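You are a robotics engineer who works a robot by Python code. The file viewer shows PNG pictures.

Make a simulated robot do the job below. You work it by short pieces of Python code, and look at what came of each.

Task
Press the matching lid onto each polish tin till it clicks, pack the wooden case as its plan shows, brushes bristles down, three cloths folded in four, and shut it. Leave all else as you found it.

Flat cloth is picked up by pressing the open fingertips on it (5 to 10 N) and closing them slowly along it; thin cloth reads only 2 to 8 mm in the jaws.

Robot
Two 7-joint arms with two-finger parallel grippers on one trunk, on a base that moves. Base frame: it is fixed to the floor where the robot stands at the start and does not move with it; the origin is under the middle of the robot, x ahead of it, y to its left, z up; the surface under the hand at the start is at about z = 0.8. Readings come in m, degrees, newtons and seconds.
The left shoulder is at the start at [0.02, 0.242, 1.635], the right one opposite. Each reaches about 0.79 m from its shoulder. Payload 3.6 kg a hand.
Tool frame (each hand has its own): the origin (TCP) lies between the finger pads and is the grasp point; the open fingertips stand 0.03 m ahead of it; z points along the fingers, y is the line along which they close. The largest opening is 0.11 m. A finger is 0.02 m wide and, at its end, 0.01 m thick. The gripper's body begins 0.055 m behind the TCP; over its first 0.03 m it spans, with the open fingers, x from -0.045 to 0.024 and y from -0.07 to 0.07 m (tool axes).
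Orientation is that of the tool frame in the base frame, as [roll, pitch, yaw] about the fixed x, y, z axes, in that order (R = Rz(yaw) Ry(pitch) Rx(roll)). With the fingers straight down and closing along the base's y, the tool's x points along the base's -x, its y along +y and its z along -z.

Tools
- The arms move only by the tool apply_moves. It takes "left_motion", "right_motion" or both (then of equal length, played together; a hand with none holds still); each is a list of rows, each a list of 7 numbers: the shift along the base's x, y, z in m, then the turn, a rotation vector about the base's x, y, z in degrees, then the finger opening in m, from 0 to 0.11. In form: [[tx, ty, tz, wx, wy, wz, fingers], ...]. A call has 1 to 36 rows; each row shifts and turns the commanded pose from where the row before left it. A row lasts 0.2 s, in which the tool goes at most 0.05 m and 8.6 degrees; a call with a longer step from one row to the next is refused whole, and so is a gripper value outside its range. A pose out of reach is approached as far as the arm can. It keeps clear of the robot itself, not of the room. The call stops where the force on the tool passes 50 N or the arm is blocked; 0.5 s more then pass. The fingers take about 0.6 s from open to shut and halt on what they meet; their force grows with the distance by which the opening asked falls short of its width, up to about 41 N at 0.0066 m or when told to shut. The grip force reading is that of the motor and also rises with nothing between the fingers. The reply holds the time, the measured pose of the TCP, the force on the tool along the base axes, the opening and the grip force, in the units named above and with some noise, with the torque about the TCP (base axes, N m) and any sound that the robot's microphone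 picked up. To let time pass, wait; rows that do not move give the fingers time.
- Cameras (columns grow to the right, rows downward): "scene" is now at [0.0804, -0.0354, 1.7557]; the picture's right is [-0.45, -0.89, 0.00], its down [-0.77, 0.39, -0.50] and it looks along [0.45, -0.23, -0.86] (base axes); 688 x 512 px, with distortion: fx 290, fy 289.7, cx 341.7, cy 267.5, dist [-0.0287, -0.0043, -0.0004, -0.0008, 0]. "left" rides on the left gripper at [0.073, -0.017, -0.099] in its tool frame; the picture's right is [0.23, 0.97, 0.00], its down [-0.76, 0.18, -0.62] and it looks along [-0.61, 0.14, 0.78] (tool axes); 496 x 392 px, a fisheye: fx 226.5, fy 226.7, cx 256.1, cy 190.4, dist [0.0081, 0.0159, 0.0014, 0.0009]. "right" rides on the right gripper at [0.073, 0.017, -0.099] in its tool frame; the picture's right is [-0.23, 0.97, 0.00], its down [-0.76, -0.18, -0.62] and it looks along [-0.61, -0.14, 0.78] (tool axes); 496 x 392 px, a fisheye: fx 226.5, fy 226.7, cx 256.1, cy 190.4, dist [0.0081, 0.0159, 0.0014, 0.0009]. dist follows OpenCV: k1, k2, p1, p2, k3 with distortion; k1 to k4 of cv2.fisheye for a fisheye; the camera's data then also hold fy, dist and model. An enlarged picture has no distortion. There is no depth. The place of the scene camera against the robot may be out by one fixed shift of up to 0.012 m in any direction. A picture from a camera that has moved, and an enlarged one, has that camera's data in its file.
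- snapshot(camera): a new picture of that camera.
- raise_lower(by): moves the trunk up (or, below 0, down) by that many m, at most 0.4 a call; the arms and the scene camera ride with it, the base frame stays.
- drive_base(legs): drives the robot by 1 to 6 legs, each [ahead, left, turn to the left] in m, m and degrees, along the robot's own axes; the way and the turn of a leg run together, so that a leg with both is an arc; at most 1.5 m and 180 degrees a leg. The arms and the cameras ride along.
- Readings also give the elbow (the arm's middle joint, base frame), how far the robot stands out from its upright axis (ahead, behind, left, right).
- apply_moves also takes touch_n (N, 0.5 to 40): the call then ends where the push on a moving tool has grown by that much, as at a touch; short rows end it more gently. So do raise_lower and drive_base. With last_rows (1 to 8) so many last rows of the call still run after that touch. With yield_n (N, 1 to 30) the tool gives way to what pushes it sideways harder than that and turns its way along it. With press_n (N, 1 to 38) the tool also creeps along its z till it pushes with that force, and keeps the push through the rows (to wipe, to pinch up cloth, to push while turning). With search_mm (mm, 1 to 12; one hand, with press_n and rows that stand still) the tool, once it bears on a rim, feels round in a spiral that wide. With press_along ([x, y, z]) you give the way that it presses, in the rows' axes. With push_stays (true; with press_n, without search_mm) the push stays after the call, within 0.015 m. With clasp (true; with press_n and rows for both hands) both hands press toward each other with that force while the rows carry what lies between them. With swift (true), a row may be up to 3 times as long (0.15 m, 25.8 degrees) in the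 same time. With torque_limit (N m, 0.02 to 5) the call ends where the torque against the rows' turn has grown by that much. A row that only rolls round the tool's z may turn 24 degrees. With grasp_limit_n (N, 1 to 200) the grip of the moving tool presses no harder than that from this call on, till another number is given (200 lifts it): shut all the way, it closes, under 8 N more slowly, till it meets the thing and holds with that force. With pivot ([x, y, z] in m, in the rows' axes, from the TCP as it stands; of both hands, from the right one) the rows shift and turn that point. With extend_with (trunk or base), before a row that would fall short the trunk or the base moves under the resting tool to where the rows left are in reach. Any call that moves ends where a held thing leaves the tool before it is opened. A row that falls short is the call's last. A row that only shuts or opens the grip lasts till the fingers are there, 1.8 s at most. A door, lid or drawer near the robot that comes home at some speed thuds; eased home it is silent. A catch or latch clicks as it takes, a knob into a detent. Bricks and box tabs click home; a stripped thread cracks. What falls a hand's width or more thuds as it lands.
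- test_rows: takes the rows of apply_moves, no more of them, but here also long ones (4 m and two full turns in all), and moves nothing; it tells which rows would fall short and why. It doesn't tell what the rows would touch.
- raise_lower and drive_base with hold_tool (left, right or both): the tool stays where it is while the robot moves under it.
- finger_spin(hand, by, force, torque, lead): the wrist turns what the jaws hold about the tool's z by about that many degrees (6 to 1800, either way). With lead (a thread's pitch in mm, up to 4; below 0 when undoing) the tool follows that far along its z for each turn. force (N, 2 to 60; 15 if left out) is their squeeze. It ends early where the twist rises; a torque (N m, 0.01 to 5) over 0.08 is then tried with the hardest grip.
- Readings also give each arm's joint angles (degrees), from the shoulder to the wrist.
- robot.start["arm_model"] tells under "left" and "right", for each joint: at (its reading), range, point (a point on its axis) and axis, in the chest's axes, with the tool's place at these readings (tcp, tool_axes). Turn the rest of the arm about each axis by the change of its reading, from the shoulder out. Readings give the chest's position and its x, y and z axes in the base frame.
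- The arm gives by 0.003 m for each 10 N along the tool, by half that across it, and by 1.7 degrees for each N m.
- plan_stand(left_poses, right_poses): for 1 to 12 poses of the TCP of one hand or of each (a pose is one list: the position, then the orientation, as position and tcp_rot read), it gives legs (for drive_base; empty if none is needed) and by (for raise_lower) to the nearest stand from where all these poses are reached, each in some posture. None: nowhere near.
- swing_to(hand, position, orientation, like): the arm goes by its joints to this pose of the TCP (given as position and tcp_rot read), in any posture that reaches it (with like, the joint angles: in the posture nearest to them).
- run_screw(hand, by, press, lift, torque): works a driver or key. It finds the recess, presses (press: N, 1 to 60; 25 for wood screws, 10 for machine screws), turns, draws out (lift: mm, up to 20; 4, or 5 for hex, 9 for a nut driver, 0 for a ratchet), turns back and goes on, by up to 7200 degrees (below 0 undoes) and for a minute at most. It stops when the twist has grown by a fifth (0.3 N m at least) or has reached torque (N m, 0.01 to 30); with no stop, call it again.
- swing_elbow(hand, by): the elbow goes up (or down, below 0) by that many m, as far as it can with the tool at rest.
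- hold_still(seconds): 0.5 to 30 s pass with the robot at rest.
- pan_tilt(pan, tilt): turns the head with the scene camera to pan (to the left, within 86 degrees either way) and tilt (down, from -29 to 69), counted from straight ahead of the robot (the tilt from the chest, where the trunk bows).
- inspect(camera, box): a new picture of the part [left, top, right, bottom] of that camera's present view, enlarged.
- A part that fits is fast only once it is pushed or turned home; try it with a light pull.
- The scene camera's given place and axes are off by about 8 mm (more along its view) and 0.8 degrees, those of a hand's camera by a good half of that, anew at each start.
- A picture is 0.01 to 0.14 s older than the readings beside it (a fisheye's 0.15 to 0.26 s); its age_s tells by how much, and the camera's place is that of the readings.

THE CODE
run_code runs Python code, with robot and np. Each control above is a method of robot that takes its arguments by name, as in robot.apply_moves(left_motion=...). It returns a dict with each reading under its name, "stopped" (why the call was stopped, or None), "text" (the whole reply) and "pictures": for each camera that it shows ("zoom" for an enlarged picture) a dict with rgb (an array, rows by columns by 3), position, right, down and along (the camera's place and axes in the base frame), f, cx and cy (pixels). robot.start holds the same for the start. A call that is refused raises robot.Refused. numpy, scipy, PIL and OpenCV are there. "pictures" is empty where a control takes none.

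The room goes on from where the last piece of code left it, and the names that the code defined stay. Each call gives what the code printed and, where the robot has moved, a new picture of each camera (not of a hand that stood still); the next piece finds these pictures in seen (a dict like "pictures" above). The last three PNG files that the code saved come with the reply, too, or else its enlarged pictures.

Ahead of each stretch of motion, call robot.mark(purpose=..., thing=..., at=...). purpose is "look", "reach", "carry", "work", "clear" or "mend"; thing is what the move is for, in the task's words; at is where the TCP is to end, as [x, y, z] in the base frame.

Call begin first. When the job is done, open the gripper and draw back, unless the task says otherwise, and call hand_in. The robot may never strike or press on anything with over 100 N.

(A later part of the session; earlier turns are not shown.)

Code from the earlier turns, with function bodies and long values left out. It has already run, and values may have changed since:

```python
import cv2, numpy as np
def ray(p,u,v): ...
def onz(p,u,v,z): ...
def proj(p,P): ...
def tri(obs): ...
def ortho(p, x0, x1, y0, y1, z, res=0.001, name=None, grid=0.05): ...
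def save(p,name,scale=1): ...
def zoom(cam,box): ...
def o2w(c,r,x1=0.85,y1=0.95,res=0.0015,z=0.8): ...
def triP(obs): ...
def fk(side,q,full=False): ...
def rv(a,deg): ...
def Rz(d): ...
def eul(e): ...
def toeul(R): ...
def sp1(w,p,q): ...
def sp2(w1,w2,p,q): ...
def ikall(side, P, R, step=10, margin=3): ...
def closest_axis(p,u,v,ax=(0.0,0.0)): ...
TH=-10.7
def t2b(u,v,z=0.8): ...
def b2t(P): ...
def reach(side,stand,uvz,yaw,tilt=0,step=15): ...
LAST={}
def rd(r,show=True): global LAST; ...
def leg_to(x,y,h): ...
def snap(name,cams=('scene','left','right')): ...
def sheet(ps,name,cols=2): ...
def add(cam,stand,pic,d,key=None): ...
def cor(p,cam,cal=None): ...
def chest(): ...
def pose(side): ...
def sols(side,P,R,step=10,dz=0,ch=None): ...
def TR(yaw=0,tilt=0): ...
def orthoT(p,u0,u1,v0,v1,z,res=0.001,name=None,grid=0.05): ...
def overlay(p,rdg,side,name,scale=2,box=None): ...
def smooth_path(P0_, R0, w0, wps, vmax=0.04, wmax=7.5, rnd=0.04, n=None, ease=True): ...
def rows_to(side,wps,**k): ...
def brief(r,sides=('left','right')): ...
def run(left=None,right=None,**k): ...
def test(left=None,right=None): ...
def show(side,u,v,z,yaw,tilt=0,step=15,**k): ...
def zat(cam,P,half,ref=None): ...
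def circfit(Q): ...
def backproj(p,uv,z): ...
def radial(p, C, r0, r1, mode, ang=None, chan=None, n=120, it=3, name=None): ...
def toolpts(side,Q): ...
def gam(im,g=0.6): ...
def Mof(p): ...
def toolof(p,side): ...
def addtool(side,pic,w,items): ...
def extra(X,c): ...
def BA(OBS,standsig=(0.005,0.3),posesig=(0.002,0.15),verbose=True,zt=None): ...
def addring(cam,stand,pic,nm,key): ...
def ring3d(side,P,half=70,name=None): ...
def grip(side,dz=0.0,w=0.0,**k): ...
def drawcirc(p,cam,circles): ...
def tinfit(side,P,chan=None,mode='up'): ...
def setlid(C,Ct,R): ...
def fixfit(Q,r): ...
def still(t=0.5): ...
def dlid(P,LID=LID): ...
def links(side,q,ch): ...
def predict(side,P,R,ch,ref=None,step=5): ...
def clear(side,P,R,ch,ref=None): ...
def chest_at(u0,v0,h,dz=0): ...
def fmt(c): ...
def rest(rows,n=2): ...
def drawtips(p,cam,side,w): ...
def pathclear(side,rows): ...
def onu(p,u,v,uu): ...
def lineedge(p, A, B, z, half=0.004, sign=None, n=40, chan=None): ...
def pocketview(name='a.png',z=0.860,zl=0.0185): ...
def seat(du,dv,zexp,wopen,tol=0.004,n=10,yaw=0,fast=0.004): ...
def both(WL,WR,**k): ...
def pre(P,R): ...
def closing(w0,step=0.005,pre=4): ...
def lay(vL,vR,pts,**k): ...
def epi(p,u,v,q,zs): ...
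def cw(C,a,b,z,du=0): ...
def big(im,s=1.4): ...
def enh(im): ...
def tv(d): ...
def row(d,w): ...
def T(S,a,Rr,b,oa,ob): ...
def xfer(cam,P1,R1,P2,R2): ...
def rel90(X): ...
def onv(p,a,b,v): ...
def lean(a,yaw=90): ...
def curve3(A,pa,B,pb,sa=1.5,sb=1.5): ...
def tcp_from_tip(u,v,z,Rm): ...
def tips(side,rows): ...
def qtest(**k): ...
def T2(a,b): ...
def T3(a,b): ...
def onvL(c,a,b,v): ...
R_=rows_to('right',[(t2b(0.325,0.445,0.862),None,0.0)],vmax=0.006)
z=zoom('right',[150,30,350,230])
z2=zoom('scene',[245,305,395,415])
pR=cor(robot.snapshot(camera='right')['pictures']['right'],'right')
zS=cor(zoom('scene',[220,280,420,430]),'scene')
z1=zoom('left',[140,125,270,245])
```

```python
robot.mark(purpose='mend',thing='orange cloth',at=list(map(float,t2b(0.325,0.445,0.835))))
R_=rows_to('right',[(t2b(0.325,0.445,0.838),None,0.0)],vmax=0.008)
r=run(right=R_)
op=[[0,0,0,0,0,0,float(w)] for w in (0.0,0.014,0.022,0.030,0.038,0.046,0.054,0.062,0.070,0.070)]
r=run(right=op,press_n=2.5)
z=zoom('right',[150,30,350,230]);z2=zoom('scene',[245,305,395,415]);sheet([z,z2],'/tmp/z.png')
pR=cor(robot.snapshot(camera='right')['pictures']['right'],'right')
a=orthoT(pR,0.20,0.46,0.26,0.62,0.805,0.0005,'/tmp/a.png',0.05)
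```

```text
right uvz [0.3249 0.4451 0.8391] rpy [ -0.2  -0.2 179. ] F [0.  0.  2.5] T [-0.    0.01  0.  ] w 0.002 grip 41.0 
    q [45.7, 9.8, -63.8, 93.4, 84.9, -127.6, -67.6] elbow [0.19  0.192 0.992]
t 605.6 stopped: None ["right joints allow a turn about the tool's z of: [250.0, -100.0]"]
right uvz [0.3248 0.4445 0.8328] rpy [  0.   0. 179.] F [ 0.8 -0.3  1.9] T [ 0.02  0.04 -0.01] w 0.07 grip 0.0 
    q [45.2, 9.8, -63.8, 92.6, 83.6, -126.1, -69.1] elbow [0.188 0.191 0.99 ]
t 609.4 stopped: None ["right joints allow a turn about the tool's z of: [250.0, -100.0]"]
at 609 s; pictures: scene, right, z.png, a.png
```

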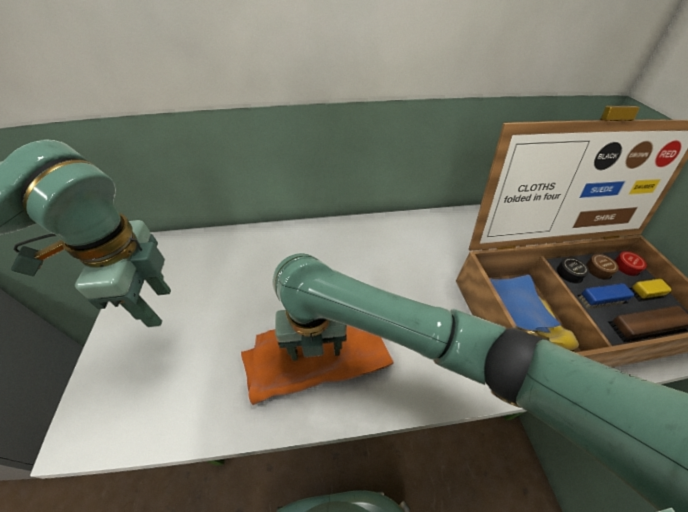

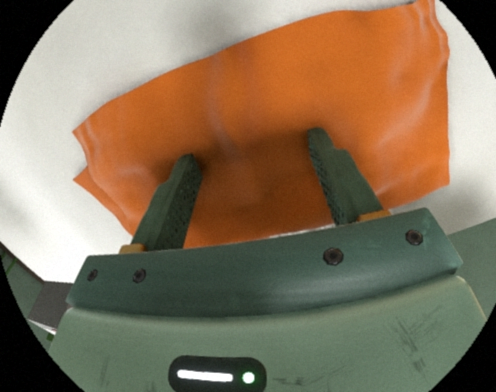

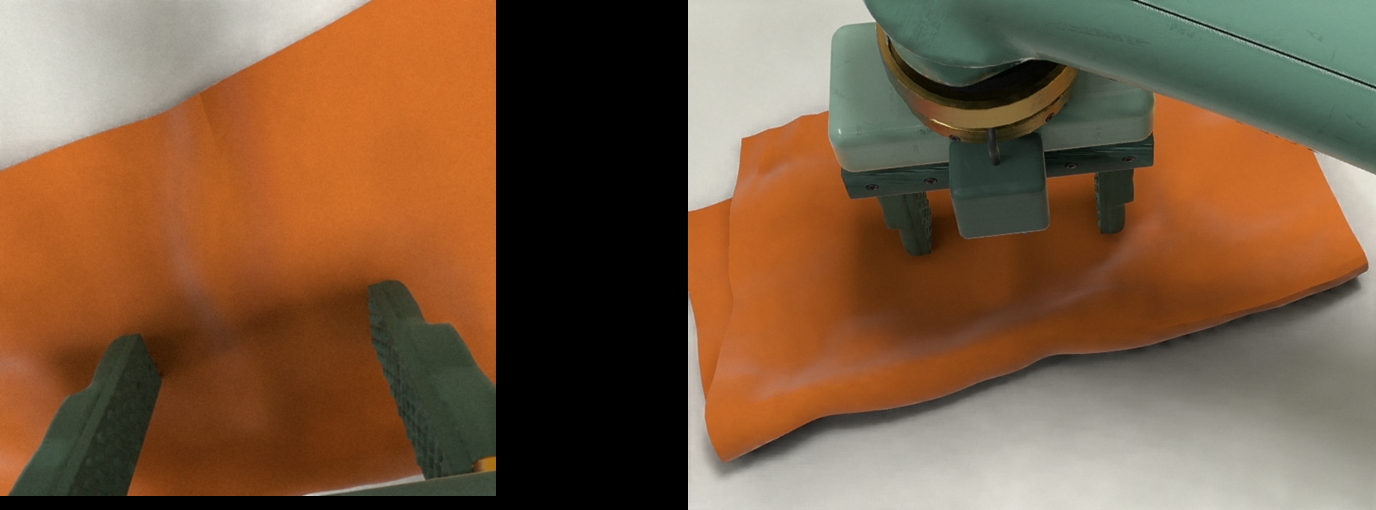

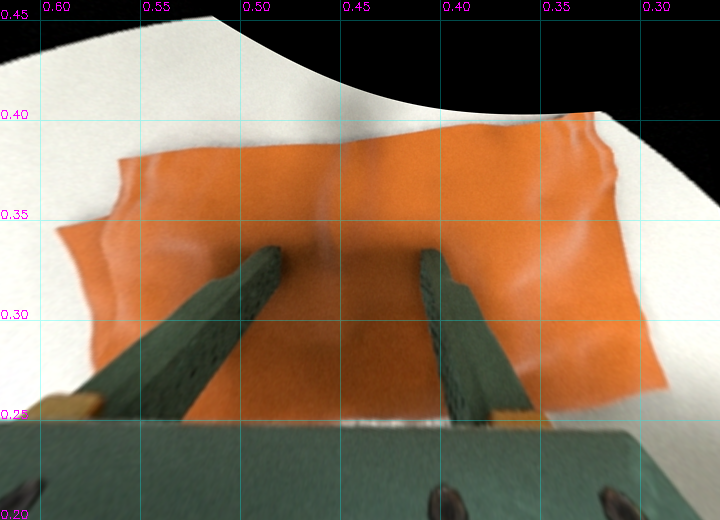

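```python
robot.mark(purpose='work',thing='orange cloth',at=list(map(float,t2b(0.325,0.445,0.832))))
st=[[0,0,0,0,0,0,float(w)] for w in (0.07,0.07,0.07,0.065,0.06,0.055,0.05,0.045,0.04,0.035,0.03,0.025)]
r=run(right=st,press_n=11,push_stays=True)
z=zoom('right',[150,30,350,230]);z2=zoom('scene',[245,305,395,415]);sheet([z,z2],'/tmp/z.png')
pR=cor(robot.snapshot(camera='right')['pictures']['right'],'right')
a=orthoT(pR,0.20,0.46,0.26,0.62,0.805,0.0005,'/tmp/a.png',0.05)
```

```text
right uvz [0.3251 0.445  0.8324] rpy [  0.3  -0.2 178.9] F [ 0.9 -0.1 11.5] T [-0.04  0.02  0.  ] w 0.0241 grip 1.8 
    q [45.1, 9.9, -63.8, 92.7, 83.1, -125.4, -69.5] elbow [0.188 0.191 0.99 ]
t 613.8 stopped: None ["right joints allow a turn about the tool's z of: [250.0, -100.0]"]
at 614 s; pictures: scene, right, z.png, a.png
```

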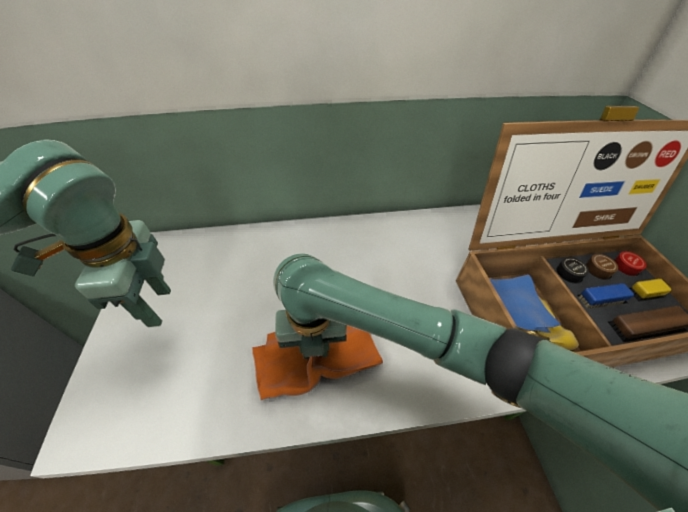

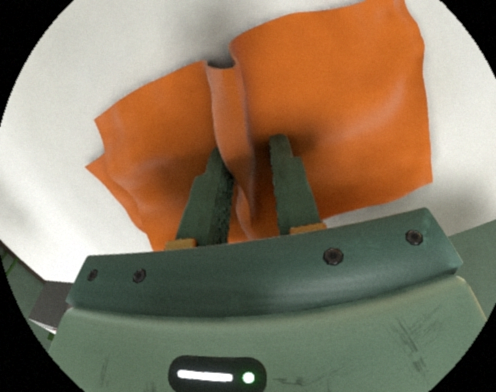

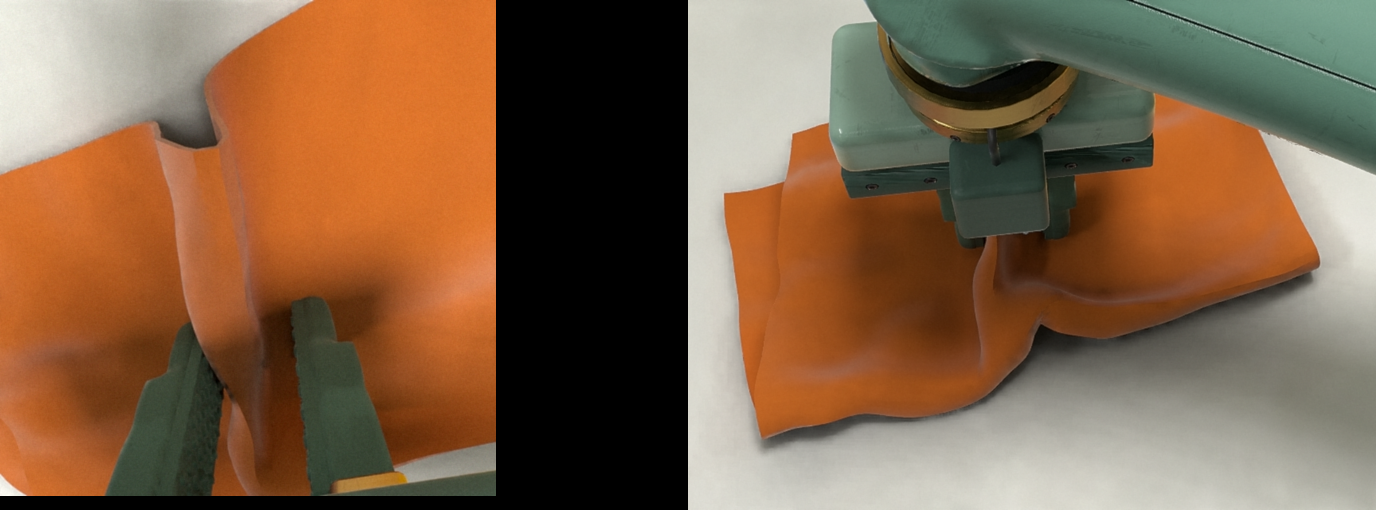

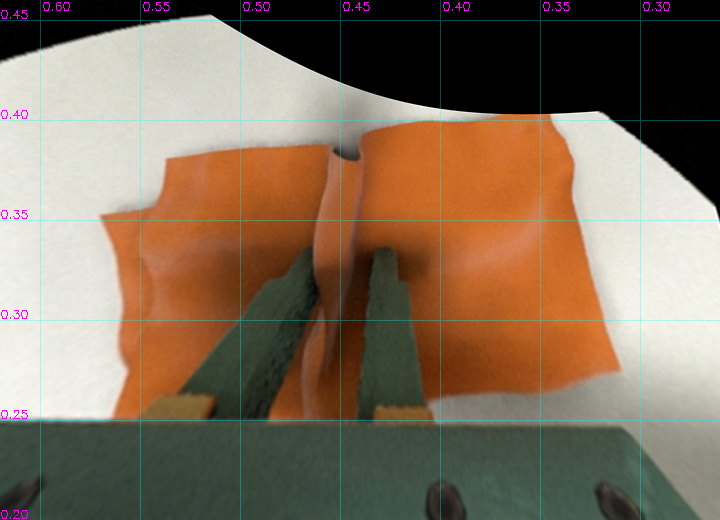

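```python
st=[[0,0,0,0,0,0,float(w)] for w in (0.02,0.016,0.012,0.0,0.0)]
r=run(right=st,press_n=8)
z=zoom('right',[150,30,350,230]);z2=zoom('scene',[245,305,395,415]);sheet([z,z2],'/tmp/z.png')
pR=cor(robot.snapshot(camera='right')['pictures']['right'],'right')
a=orthoT(pR,0.20,0.46,0.26,0.62,0.805,0.0005,'/tmp/a.png',0.05)
```

```text
right uvz [0.325  0.4448 0.8327] rpy [  0.1   0.  179. ] F [1.  0.4 5.3] T [ 0.04  0.02 -0.01] w 0.0059 grip 17.0 
    q [45.3, 9.9, -63.9, 92.6, 83.6, -125.7, -69.3] elbow [0.189 0.191 0.991]
t 620.4 stopped: None ["right joints allow a turn about the tool's z of: [250.0, -100.0]"]
at 620 s; pictures: scene, right, z.png, a.png
```

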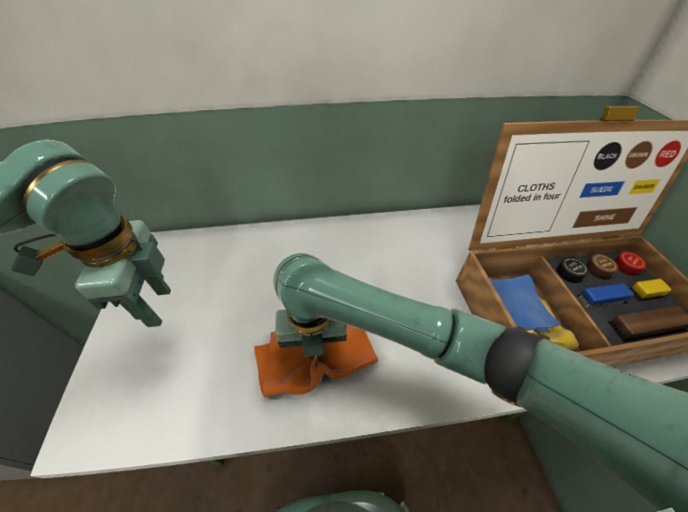

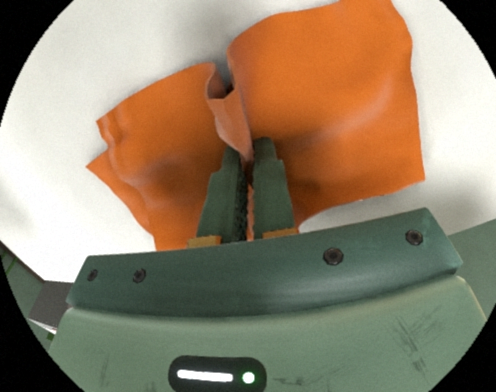

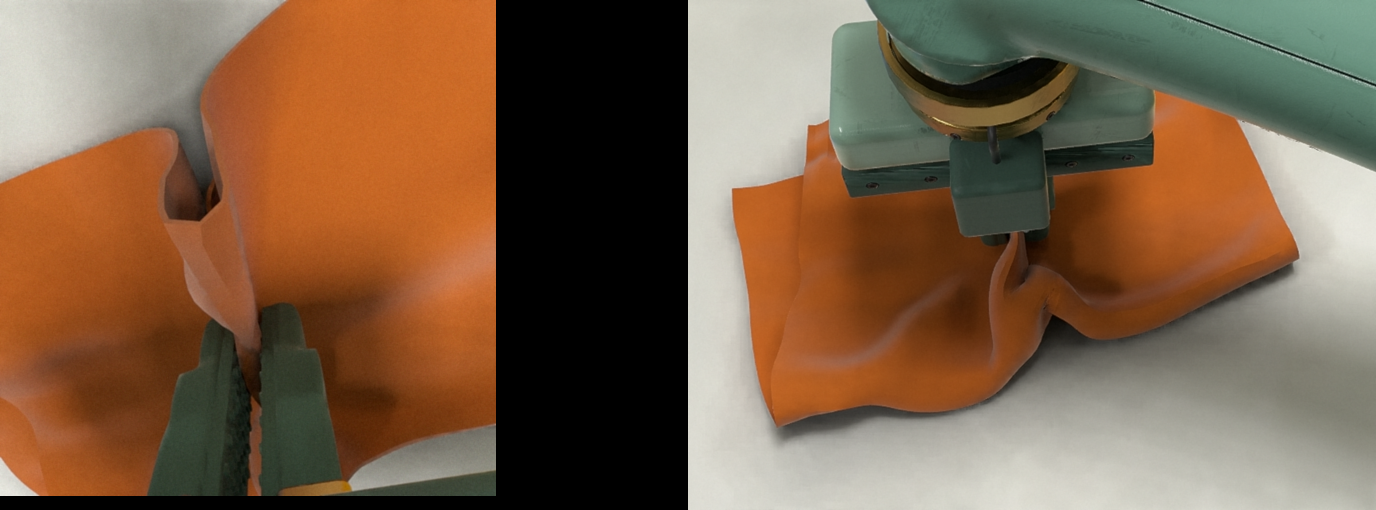

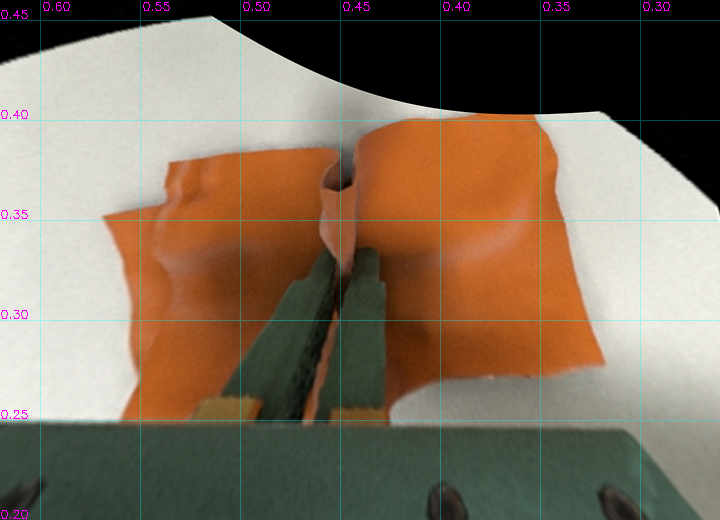

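```python
robot.mark(purpose='work',thing='orange cloth',at=list(map(float,t2b(0.325,0.445,0.985))))
R_=rows_to('right',[(t2b(0.325,0.445,0.85),None,0.0)],vmax=0.005)
r=run(right=R_)
z=zoom('right',[150,30,350,230]);z2=zoom('scene',[245,305,395,415]);sheet([z,z2],'/tmp/z.png')
```

```text
right uvz [0.3247 0.4449 0.8475] rpy [  0.1   0.1 179. ] F [0.3 0.2 0.1] T [-0.02  0.05 -0.01] w 0.0033 grip 40.9 
    q [46.9, 10.2, -64.2, 94.5, 87.3, -128.5, -66.0] elbow [0.194 0.189 0.996]
t 621.7 stopped: None ["right joints allow a turn about the tool's z of: [240.0, -100.0]"]
at 622 s; pictures: scene, right, z.png
```

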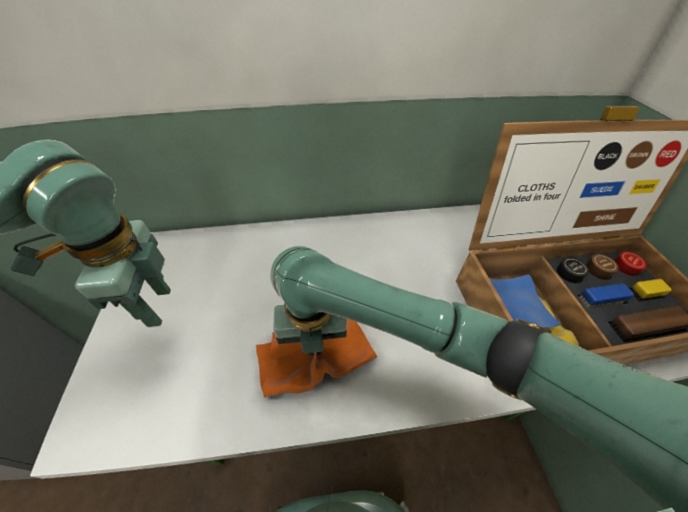

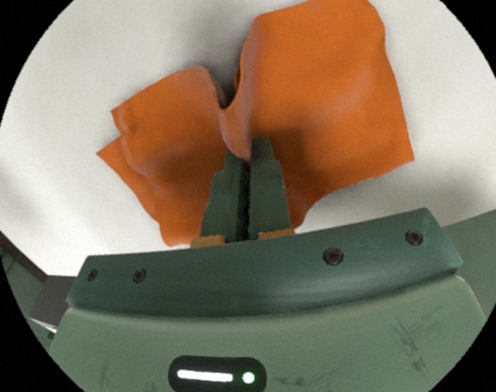

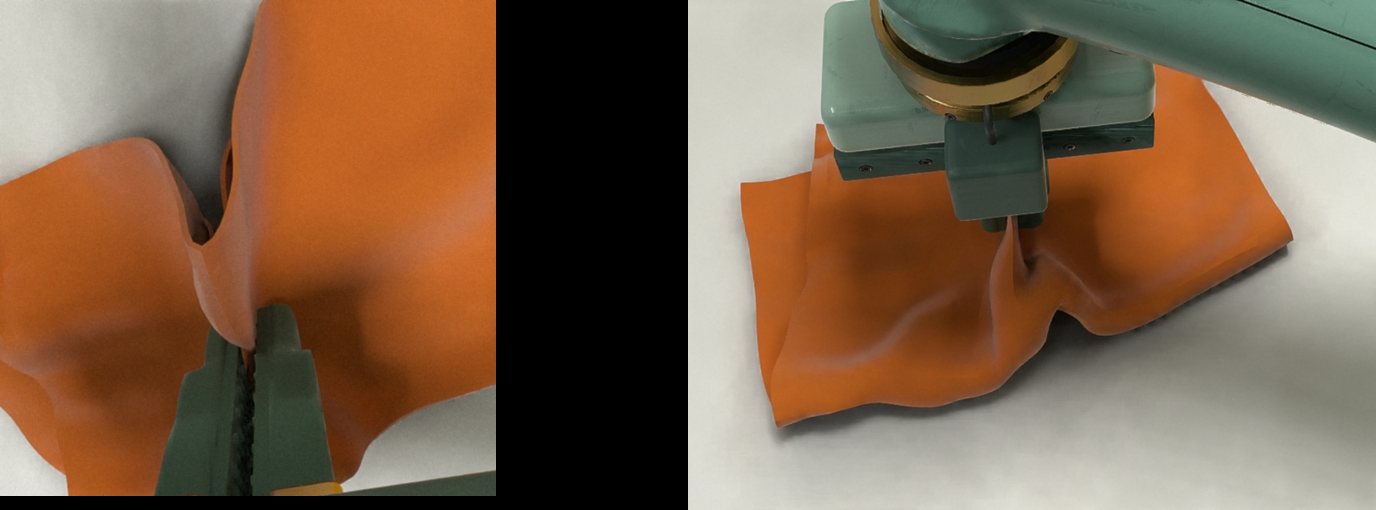

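```python
R_=rows_to('right',[(t2b(0.325,0.445,0.985),None,0.0)],vmax=0.012)
r=run(right=rest(R_,1))
z=zoom('right',[150,30,350,230]);z2=zoom('scene',[235,245,395,385]);z3=zoom('left',[100,100,300,280]);sheet([z,z3],'/tmp/z.png');save(z2,'/tmp/a.png')
```

```text
right uvz [0.3258 0.4448 0.9848] rpy [  0.2   0.1 179. ] F [ 0.3  0.2 -0.1] T [-0.03  0.05 -0.01] w 0.0033 grip 40.8 
    q [68.8, 13.1, -68.7, 104.6, 120.5, -140.4, -42.4] elbow [0.262 0.175 1.091]
t 624.6 stopped: None ["right joints allow a turn about the tool's z of: [280.0, -140.0]"]
at 625 s; pictures: scene, right, z.png, a.png
```

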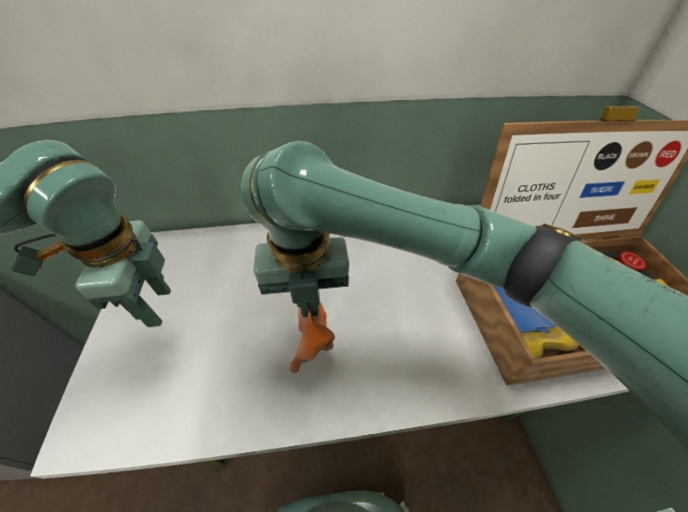

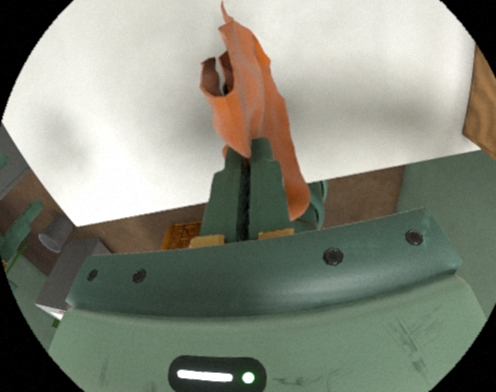

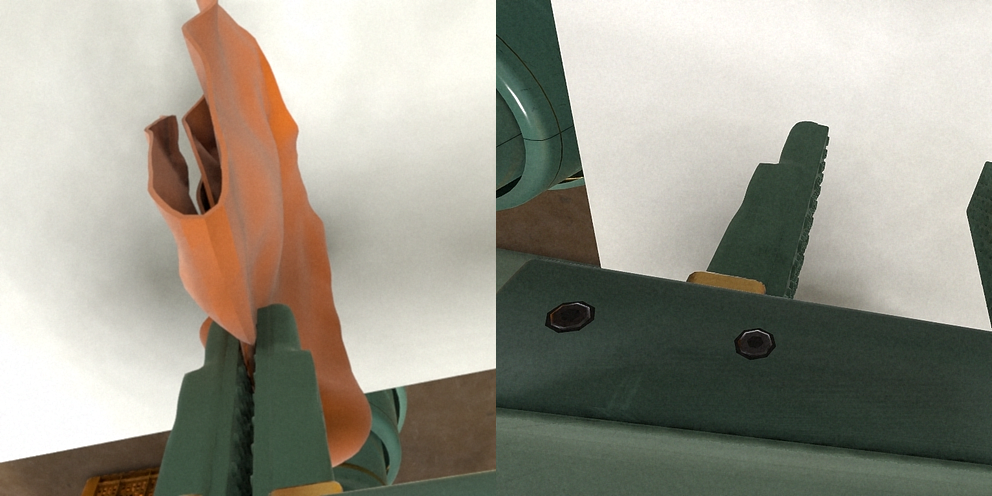

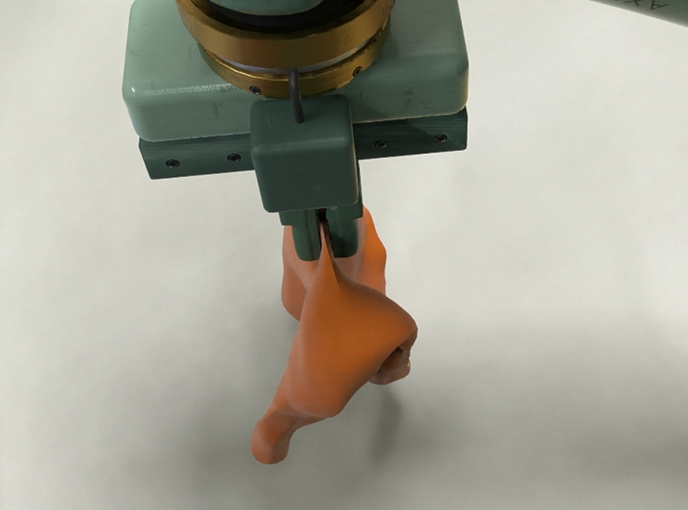

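```python
robot.mark(purpose='carry',thing='orange cloth',at=list(map(float,t2b(0.285,0.0,0.878))))
R_=rows_to('right',[(t2b(0.35,0.37,1.035),TR(135,0),0.0),(t2b(0.375,0.27,1.055),TR(90,0),0.0)],vmax=0.02,wmax=6,rnd=0.03)
print(len(R_),qtest(right=R_))
r=run(right=rest(R_,2))
zS=cor(zat('scene',t2b(0.375,0.27,0.96),70),'scene') 
save(zS,'/tmp/a.png')
z=zoom('right',[130,0,370,240]);save(z,'/tmp/z.png')
```

```text
17 (True, 'TEST: every row is in reach\n')
right uvz [0.3745 0.2697 1.055 ] rpy [-0.1  0.  89.9] F [0.3 0.1 0. ] T [0.01 0.05 0.05] w 0.0033 grip 41.0 
    q [88.9, 43.5, -76.5, 109.4, 130.7, -123.8, 18.3] elbow [0.228 0.025 1.199]
t 629.1 stopped: None ["right joints allow a turn about the tool's z of: [190.0, -210.0]"]
at 629 s; pictures: scene, right, a.png, z.png
```

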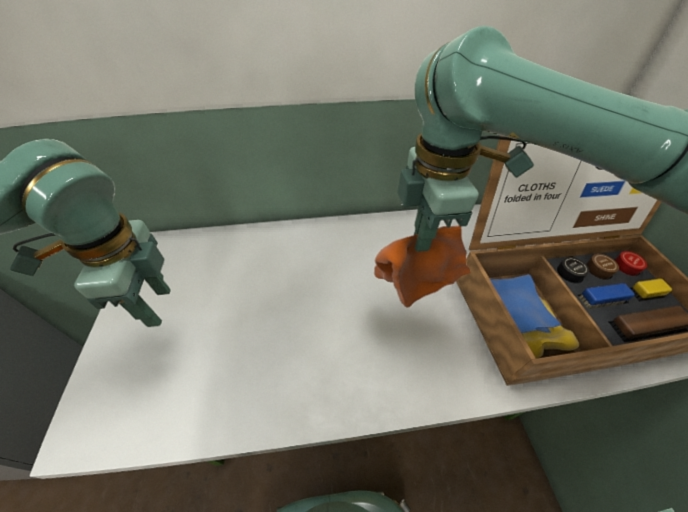

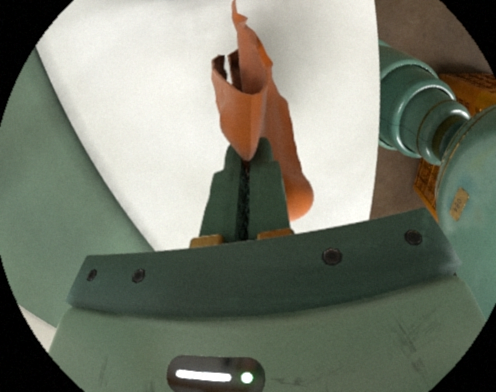

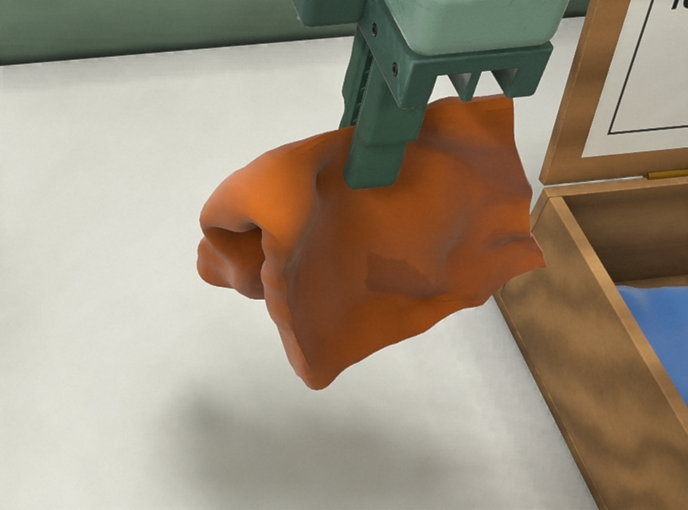

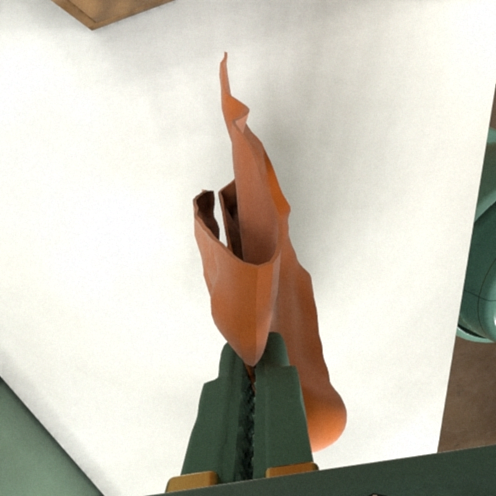

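```python
zR=cor(z,'right')
def T2(a,b):
    o=tri([(zS,*a),(zR,*b)])
    return o
for n,a,b in [('near free corner',(545,265),(226,53)),('near crease corner',(315,388),(322,450)),('ridge -v end',(512,97),(262,265))]:
    try:
        o=T2(a,b);print(n,o if not isinstance(o,tuple) else (b2t(o[0]).round(3),o[1:]))
    except Exception as e: print(n,e)
def onu(p,a,b,u):
    o=b2t(np.array(p['position']));d=Rz(-TH)@ray(p,a,b);return (o+d*(u-o[0])/d[0]).round(3)
for u in (0.38,0.39,0.40,0.41):
    print(u,'far crease corner',onu(zS,205,275,u),'shoulder',onu(zS,205,215,u))
for zz in (0.90,0.92,0.94):
    print(zz,[b2t(onz(zR,a,b,zz)).round(3) for a,b in [(205,192),(232,180)]])
```

```text
near free corner (array([0.365, 0.168, 0.948]), (array([0.0007, 0.0007]),))
near crease corner (array([0.321, 0.327, 1.004]), (array([0.0391, 0.0391]),))
ridge -v end (array([0.362, 0.224, 1.063]), (array([0.0002, 0.0002]),))
0.38 far crease corner [0.38  0.332 0.949] shoulder [0.38  0.336 0.992]
0.39 far crease corner [0.39  0.329 0.936] shoulder [0.39  0.333 0.981]
0.4 far crease corner [0.4   0.326 0.924] shoulder [0.4   0.33  0.969]
0.41 far crease corner [0.41  0.322 0.911] shoulder [0.41  0.327 0.958]
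0.9 [array([0.398, 0.214, 0.9  ]), array([0.379, 0.212, 0.9  ])]
0.92 [array([0.394, 0.213, 0.92 ]), array([0.377, 0.211, 0.92 ])]
0.94 [array([0.391, 0.212, 0.94 ]), array([0.375, 0.21 , 0.94 ])]
at 629 s; pictures: none, as the robot has not moved
```

```python
zA=cor(zoom('right',[195,35,285,125]),'right');zB=cor(zoom('right',[200,0,290,90]),'right')
sheet([big(zA) if False else cv2.resize(zA['rgb'],None,fx=1.5,fy=1.5,interpolation=cv2.INTER_CUBIC),cv2.resize(zB['rgb'],None,fx=1.5,fy=1.5,interpolation=cv2.INTER_CUBIC)],'/tmp/a.png')
zC=cor(zoom('scene',[365,222,480,312]),'scene');save(zC,'/tmp/b.png',1.5)
zL=zoom('left',[100,200,400,392]);save(zL,'/tmp/c.png')
for u in (0.355,0.365,0.375,0.385): print(u,onu(zS,315,388,u))
```

```text
0.355 [0.355 0.273 0.877]
0.365 [0.365 0.267 0.861]
0.375 [0.375 0.261 0.844]
0.385 [0.385 0.255 0.828]
at 629 s; pictures: a.png, b.png, c.png
```

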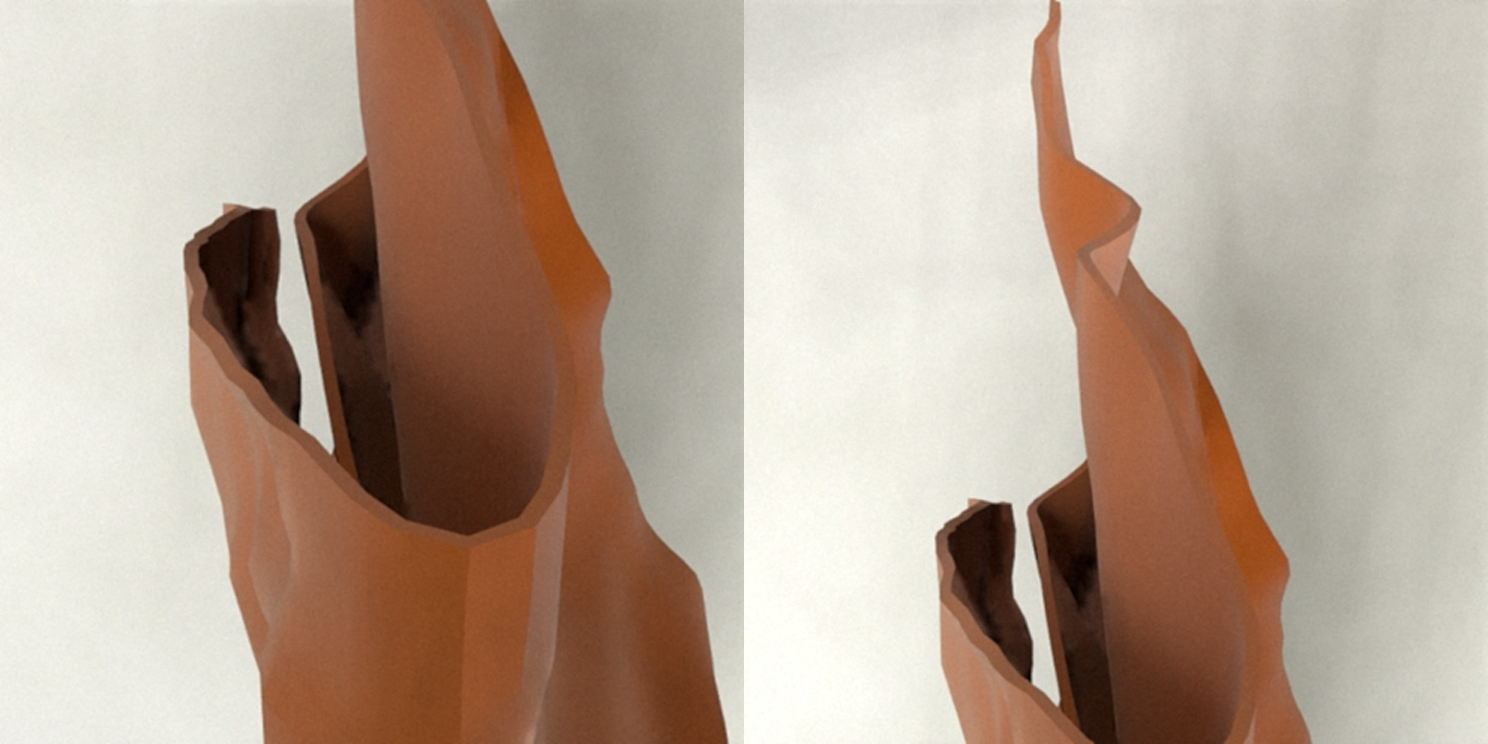

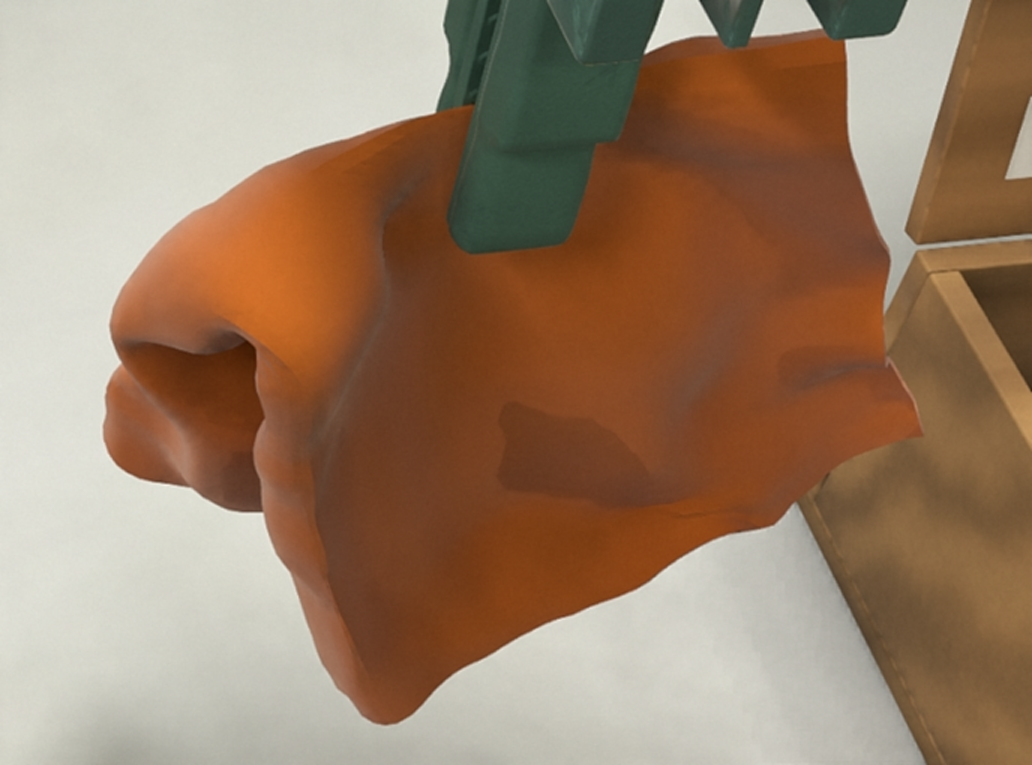

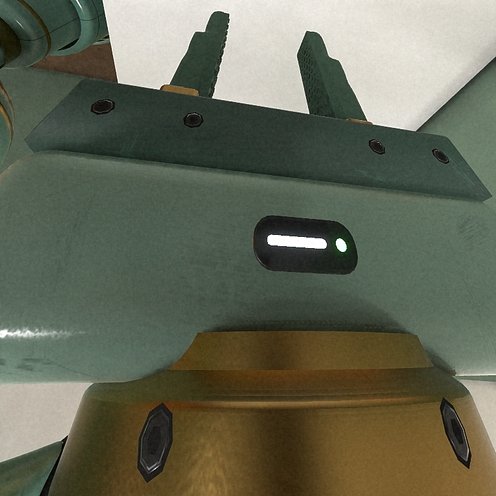

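```python
for v0 in (0.36,0.42):
  for yaw,t in ((105,-65),(105,-60),(115,-60)):
    R=TR(yaw,t)
    out=[]
    for (u,v,z) in [(0.44,v0+0.11,0.95),(0.47,v0-0.02,0.90),(0.38,v0-0.03,0.88),(0.30,v0-0.03,0.835),(0.23,v0-0.02,0.83)]:
        P=tcp_from_tip(u,v,z,R)
        try:
            s=ikall('left',P,R,chest())
            out.append(len(s))
        except Exception as e:
            out.append(str(e)[:60])
    print(v0,yaw,t,out)
```

```text
0.36 105 -65 [0, 0, 0, 0, 0]
0.36 105 -60 [0, 0, 0, 0, 0]
0.36 115 -60 [0, 0, 0, 0, 0]
0.42 105 -65 [0, 0, 0, 0, 0]
0.42 105 -60 [0, 0, 0, 0, 0]
0.42 115 -60 [0, 0, 0, 0, 0]
at 629 s; pictures: none, as the robot has not moved
```

```python
am=robot.start['arm_model']['left']
print(am if not isinstance(am,dict) else {k:(v if k!='joints' else [(j['at'],j['range']) for j in v]) for k,v in am.items()})
print(TR(105,-65)[:,2],Rz(-TH)@TR(105,-65))
```

```text
{'at': [74.85, 4.93, -107.43, 90.59, -130.92, 85.56, -114.41], 'range': [[-66.0, 170.0], [-23.0, 147.0], [-147.0, 147.0], [2.0, 144.0], [-164.0, 164.0], [-164.0, 164.0], [-172.0, 172.0]], 'point': [[0.0195, 0.174, 0.0002], [0.0195, 0.242, 0.0002], [0.1095, 0.25, -0.0241], [0.3196, 0.241, -0.09], [0.3468, 0.1556, -0.1261], [0.345, -0.0307, -0.1863], [0.345, -0.0308, -0.2413]], 'axis': [[0.0, -1.0, 0.0002], [0.2611, 0.0002, 0.9653], [-0.9617, -0.0858, 0.2602], [-0.274, 0.2983, -0.9143], [0.0091, 0.9514, 0.3077], [0.7892, 0.3564, 0.5002], [-0.0003, 0.0005, 1.0]], 'slides': [False, False, False, False, False, False, False], 'tcp': [0.3451, -0.0308, -0.3763], 'tool_axes': [[-1.0, 0.0022, -0.0003], [0.0022, 1.0, -0.0005], [0.0003, -0.0005, -1.0]]}
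[ 0.068  -0.9038 -0.4226] [[ 0.1094 -0.9659  0.2346]
 [-0.4082 -0.2588 -0.8754]
 [ 0.9063  0.     -0.4226]]
at 629 s; pictures: none, as the robot has not moved
```

```python
def ikb(side,P,R,ch=None):
    c,Rc=ch or chest();return ikall(side,Rc.T@(P-c),Rc.T@R)
for v0 in (0.36,0.42):
  for yaw,t in ((105,-65),(115,-60)):
    R=TR(yaw,t)
    out=[]
    for (u,v,z) in [(0.44,v0+0.11,0.95),(0.47,v0-0.02,0.90),(0.38,v0-0.03,0.88),(0.30,v0-0.03,0.835),(0.23,v0-0.02,0.83)]:
        P=tcp_from_tip(u,v,z,R)
        s=ikb('left',P,R);out.append(len(s))
    print(v0,yaw,t,out)
R=TR(105,-65)
Lr=rows_to('left',[(t2b(0.39,0.62,0.99),TR(190,-20),0.02),(tcp_from_tip(0.42,0.50,0.95,R),R,0.0)],vmax=0.03,wmax=8)
print(len(Lr),qtest(left=Lr))
print(robot.test_rows(left_motion=Lr)['text'])
```

```text
0.36 105 -65 [29, 31, 28, 29, 28]
0.36 115 -60 [24, 24, 20, 19, 21]
0.42 105 -65 [29, 30, 31, 29, 29]
0.42 115 -60 [27, 27, 22, 23, 21]
24 (True, 'TEST: every row is in reach\n')
every row is in reach
at 629 s; pictures: scene
```

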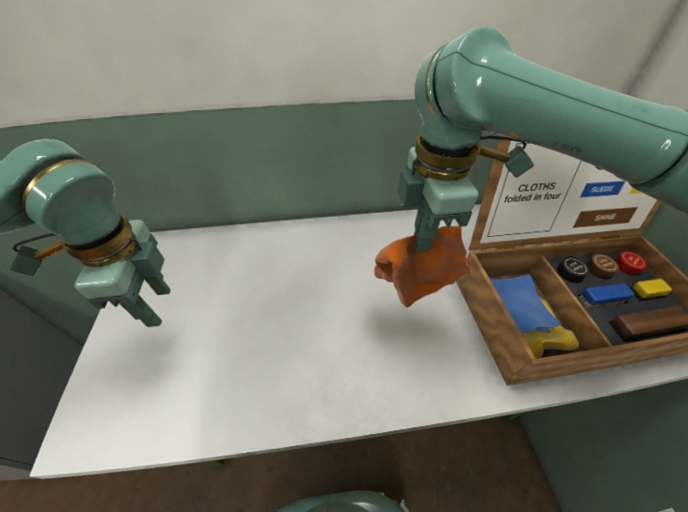

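```python
RW=TR(105,-65)
robot.mark(purpose='mend',thing='orange cloth',at=list(map(float,tcp_from_tip(0.445,0.47,0.955,RW))))
L,R_=both([(t2b(0.385,0.63,0.99),TR(190,-20),0.02),(tcp_from_tip(0.445,0.47,0.955,RW),RW,0.0)],[(t2b(0.42,0.305,1.04),None,0.0),(t2b(0.47,0.34,1.02),TR(90,0),0.0)],vmax=0.03,wmax=8)
ok=qtest(left=L,right=R_);print(len(L),ok)
if ok[0]:
    r=run(left=L,right=R_)
    zl=cor(zoom('left',[150,20,370,240]),'left');save(zl,'/tmp/a.png',1.5)
    zS=cor(zat('scene',t2b(0.47,0.37,0.93),60),'scene');save(zS,'/tmp/b.png')
```

```text
24 (True, 'TEST: every row is in reach\n')
left uvz [0.438  0.4962 0.9674] rpy [  0.1 -64.9 104.9] F [0.4 0.5 0.7] T [ 0.05  0.04 -0.05] w 0.0 grip 31.7 
    q [98.7, 32.9, -127.5, 94.7, -136.2, -18.7, 47.5] elbow [0.256 0.852 1.219]
right uvz [0.4696 0.34   1.02  ] rpy [-0.1  0.1 89.9] F [ 0.1 -0.1  0. ] T [0.   0.03 0.05] w 0.0033 grip 40.9 
    q [84.5, 22.3, -73.8, 78.4, 119.3, -122.7, 6.3] elbow [0.277 0.127 1.172]
t 634.5 stopped: None ["left joints allow a turn about the tool's z of: [240.0, -140.0]", "right joints allow a turn about the tool's z of: [200.0, -200.0]"]
at 635 s; pictures: scene, right, left, a.png, b.png
```

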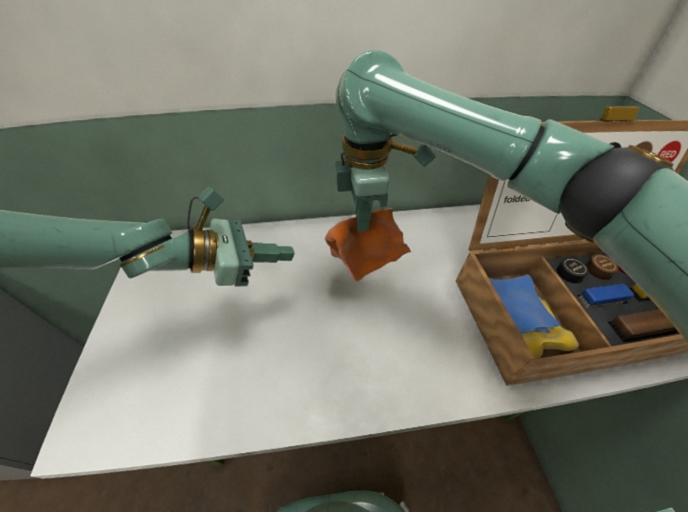

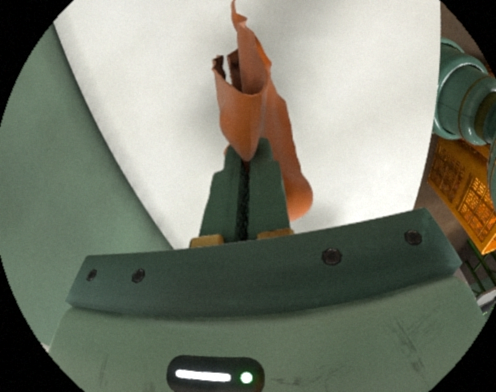

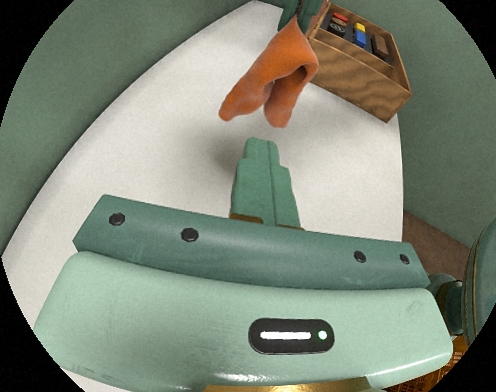

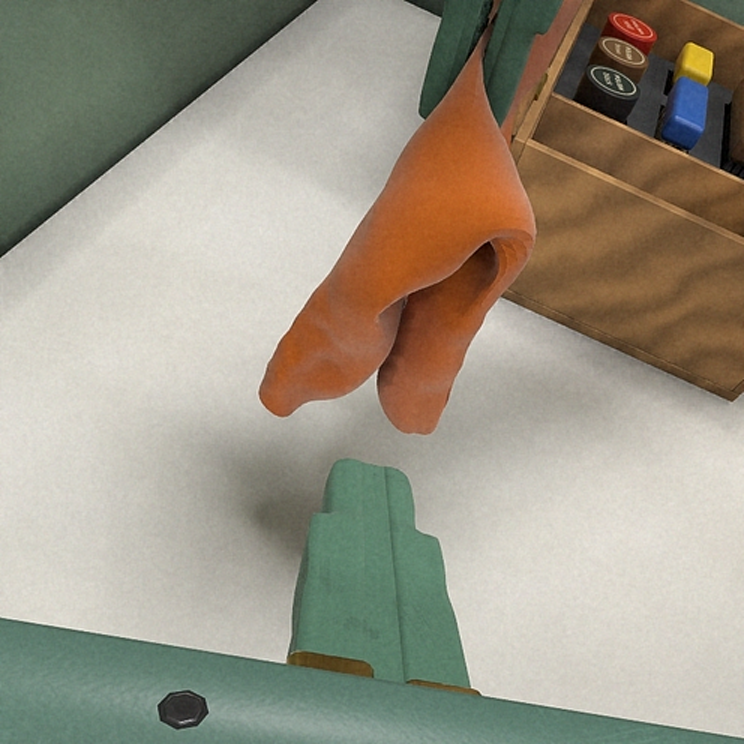

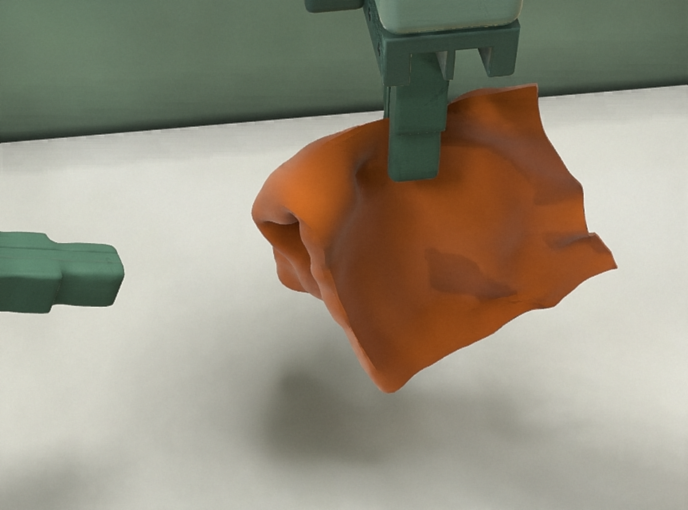

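```python
k=1/1.5
for n,a,b in [('near crease corner',(388,391),(415*k,432*k)),('far crease corner',(288,288),(278*k,415*k)),('mouth top',(292,219),(490*k,241*k)),('near edge mid',(322,300),(462*k,335*k))]:
    X,res=tri([(zS,*a),(zl,*b)]);print(n,b2t(X).round(3),res.round(4))
zl2=cor(zoom('left',[205,30,335,160]),'left');save(gam(zl2['rgb'],0.8) if False else zl2,'/tmp/a.png',1.6)
```

```text
near crease corner [0.437 0.352 0.866] [0.0004 0.0004]
far crease corner [0.494 0.394 0.885] [0.0004 0.0004]
mouth top [0.44  0.396 0.985] [0.0009 0.0009]
near edge mid [0.434 0.384 0.944] [0.0038 0.0038]
at 635 s; pictures: a.png
```

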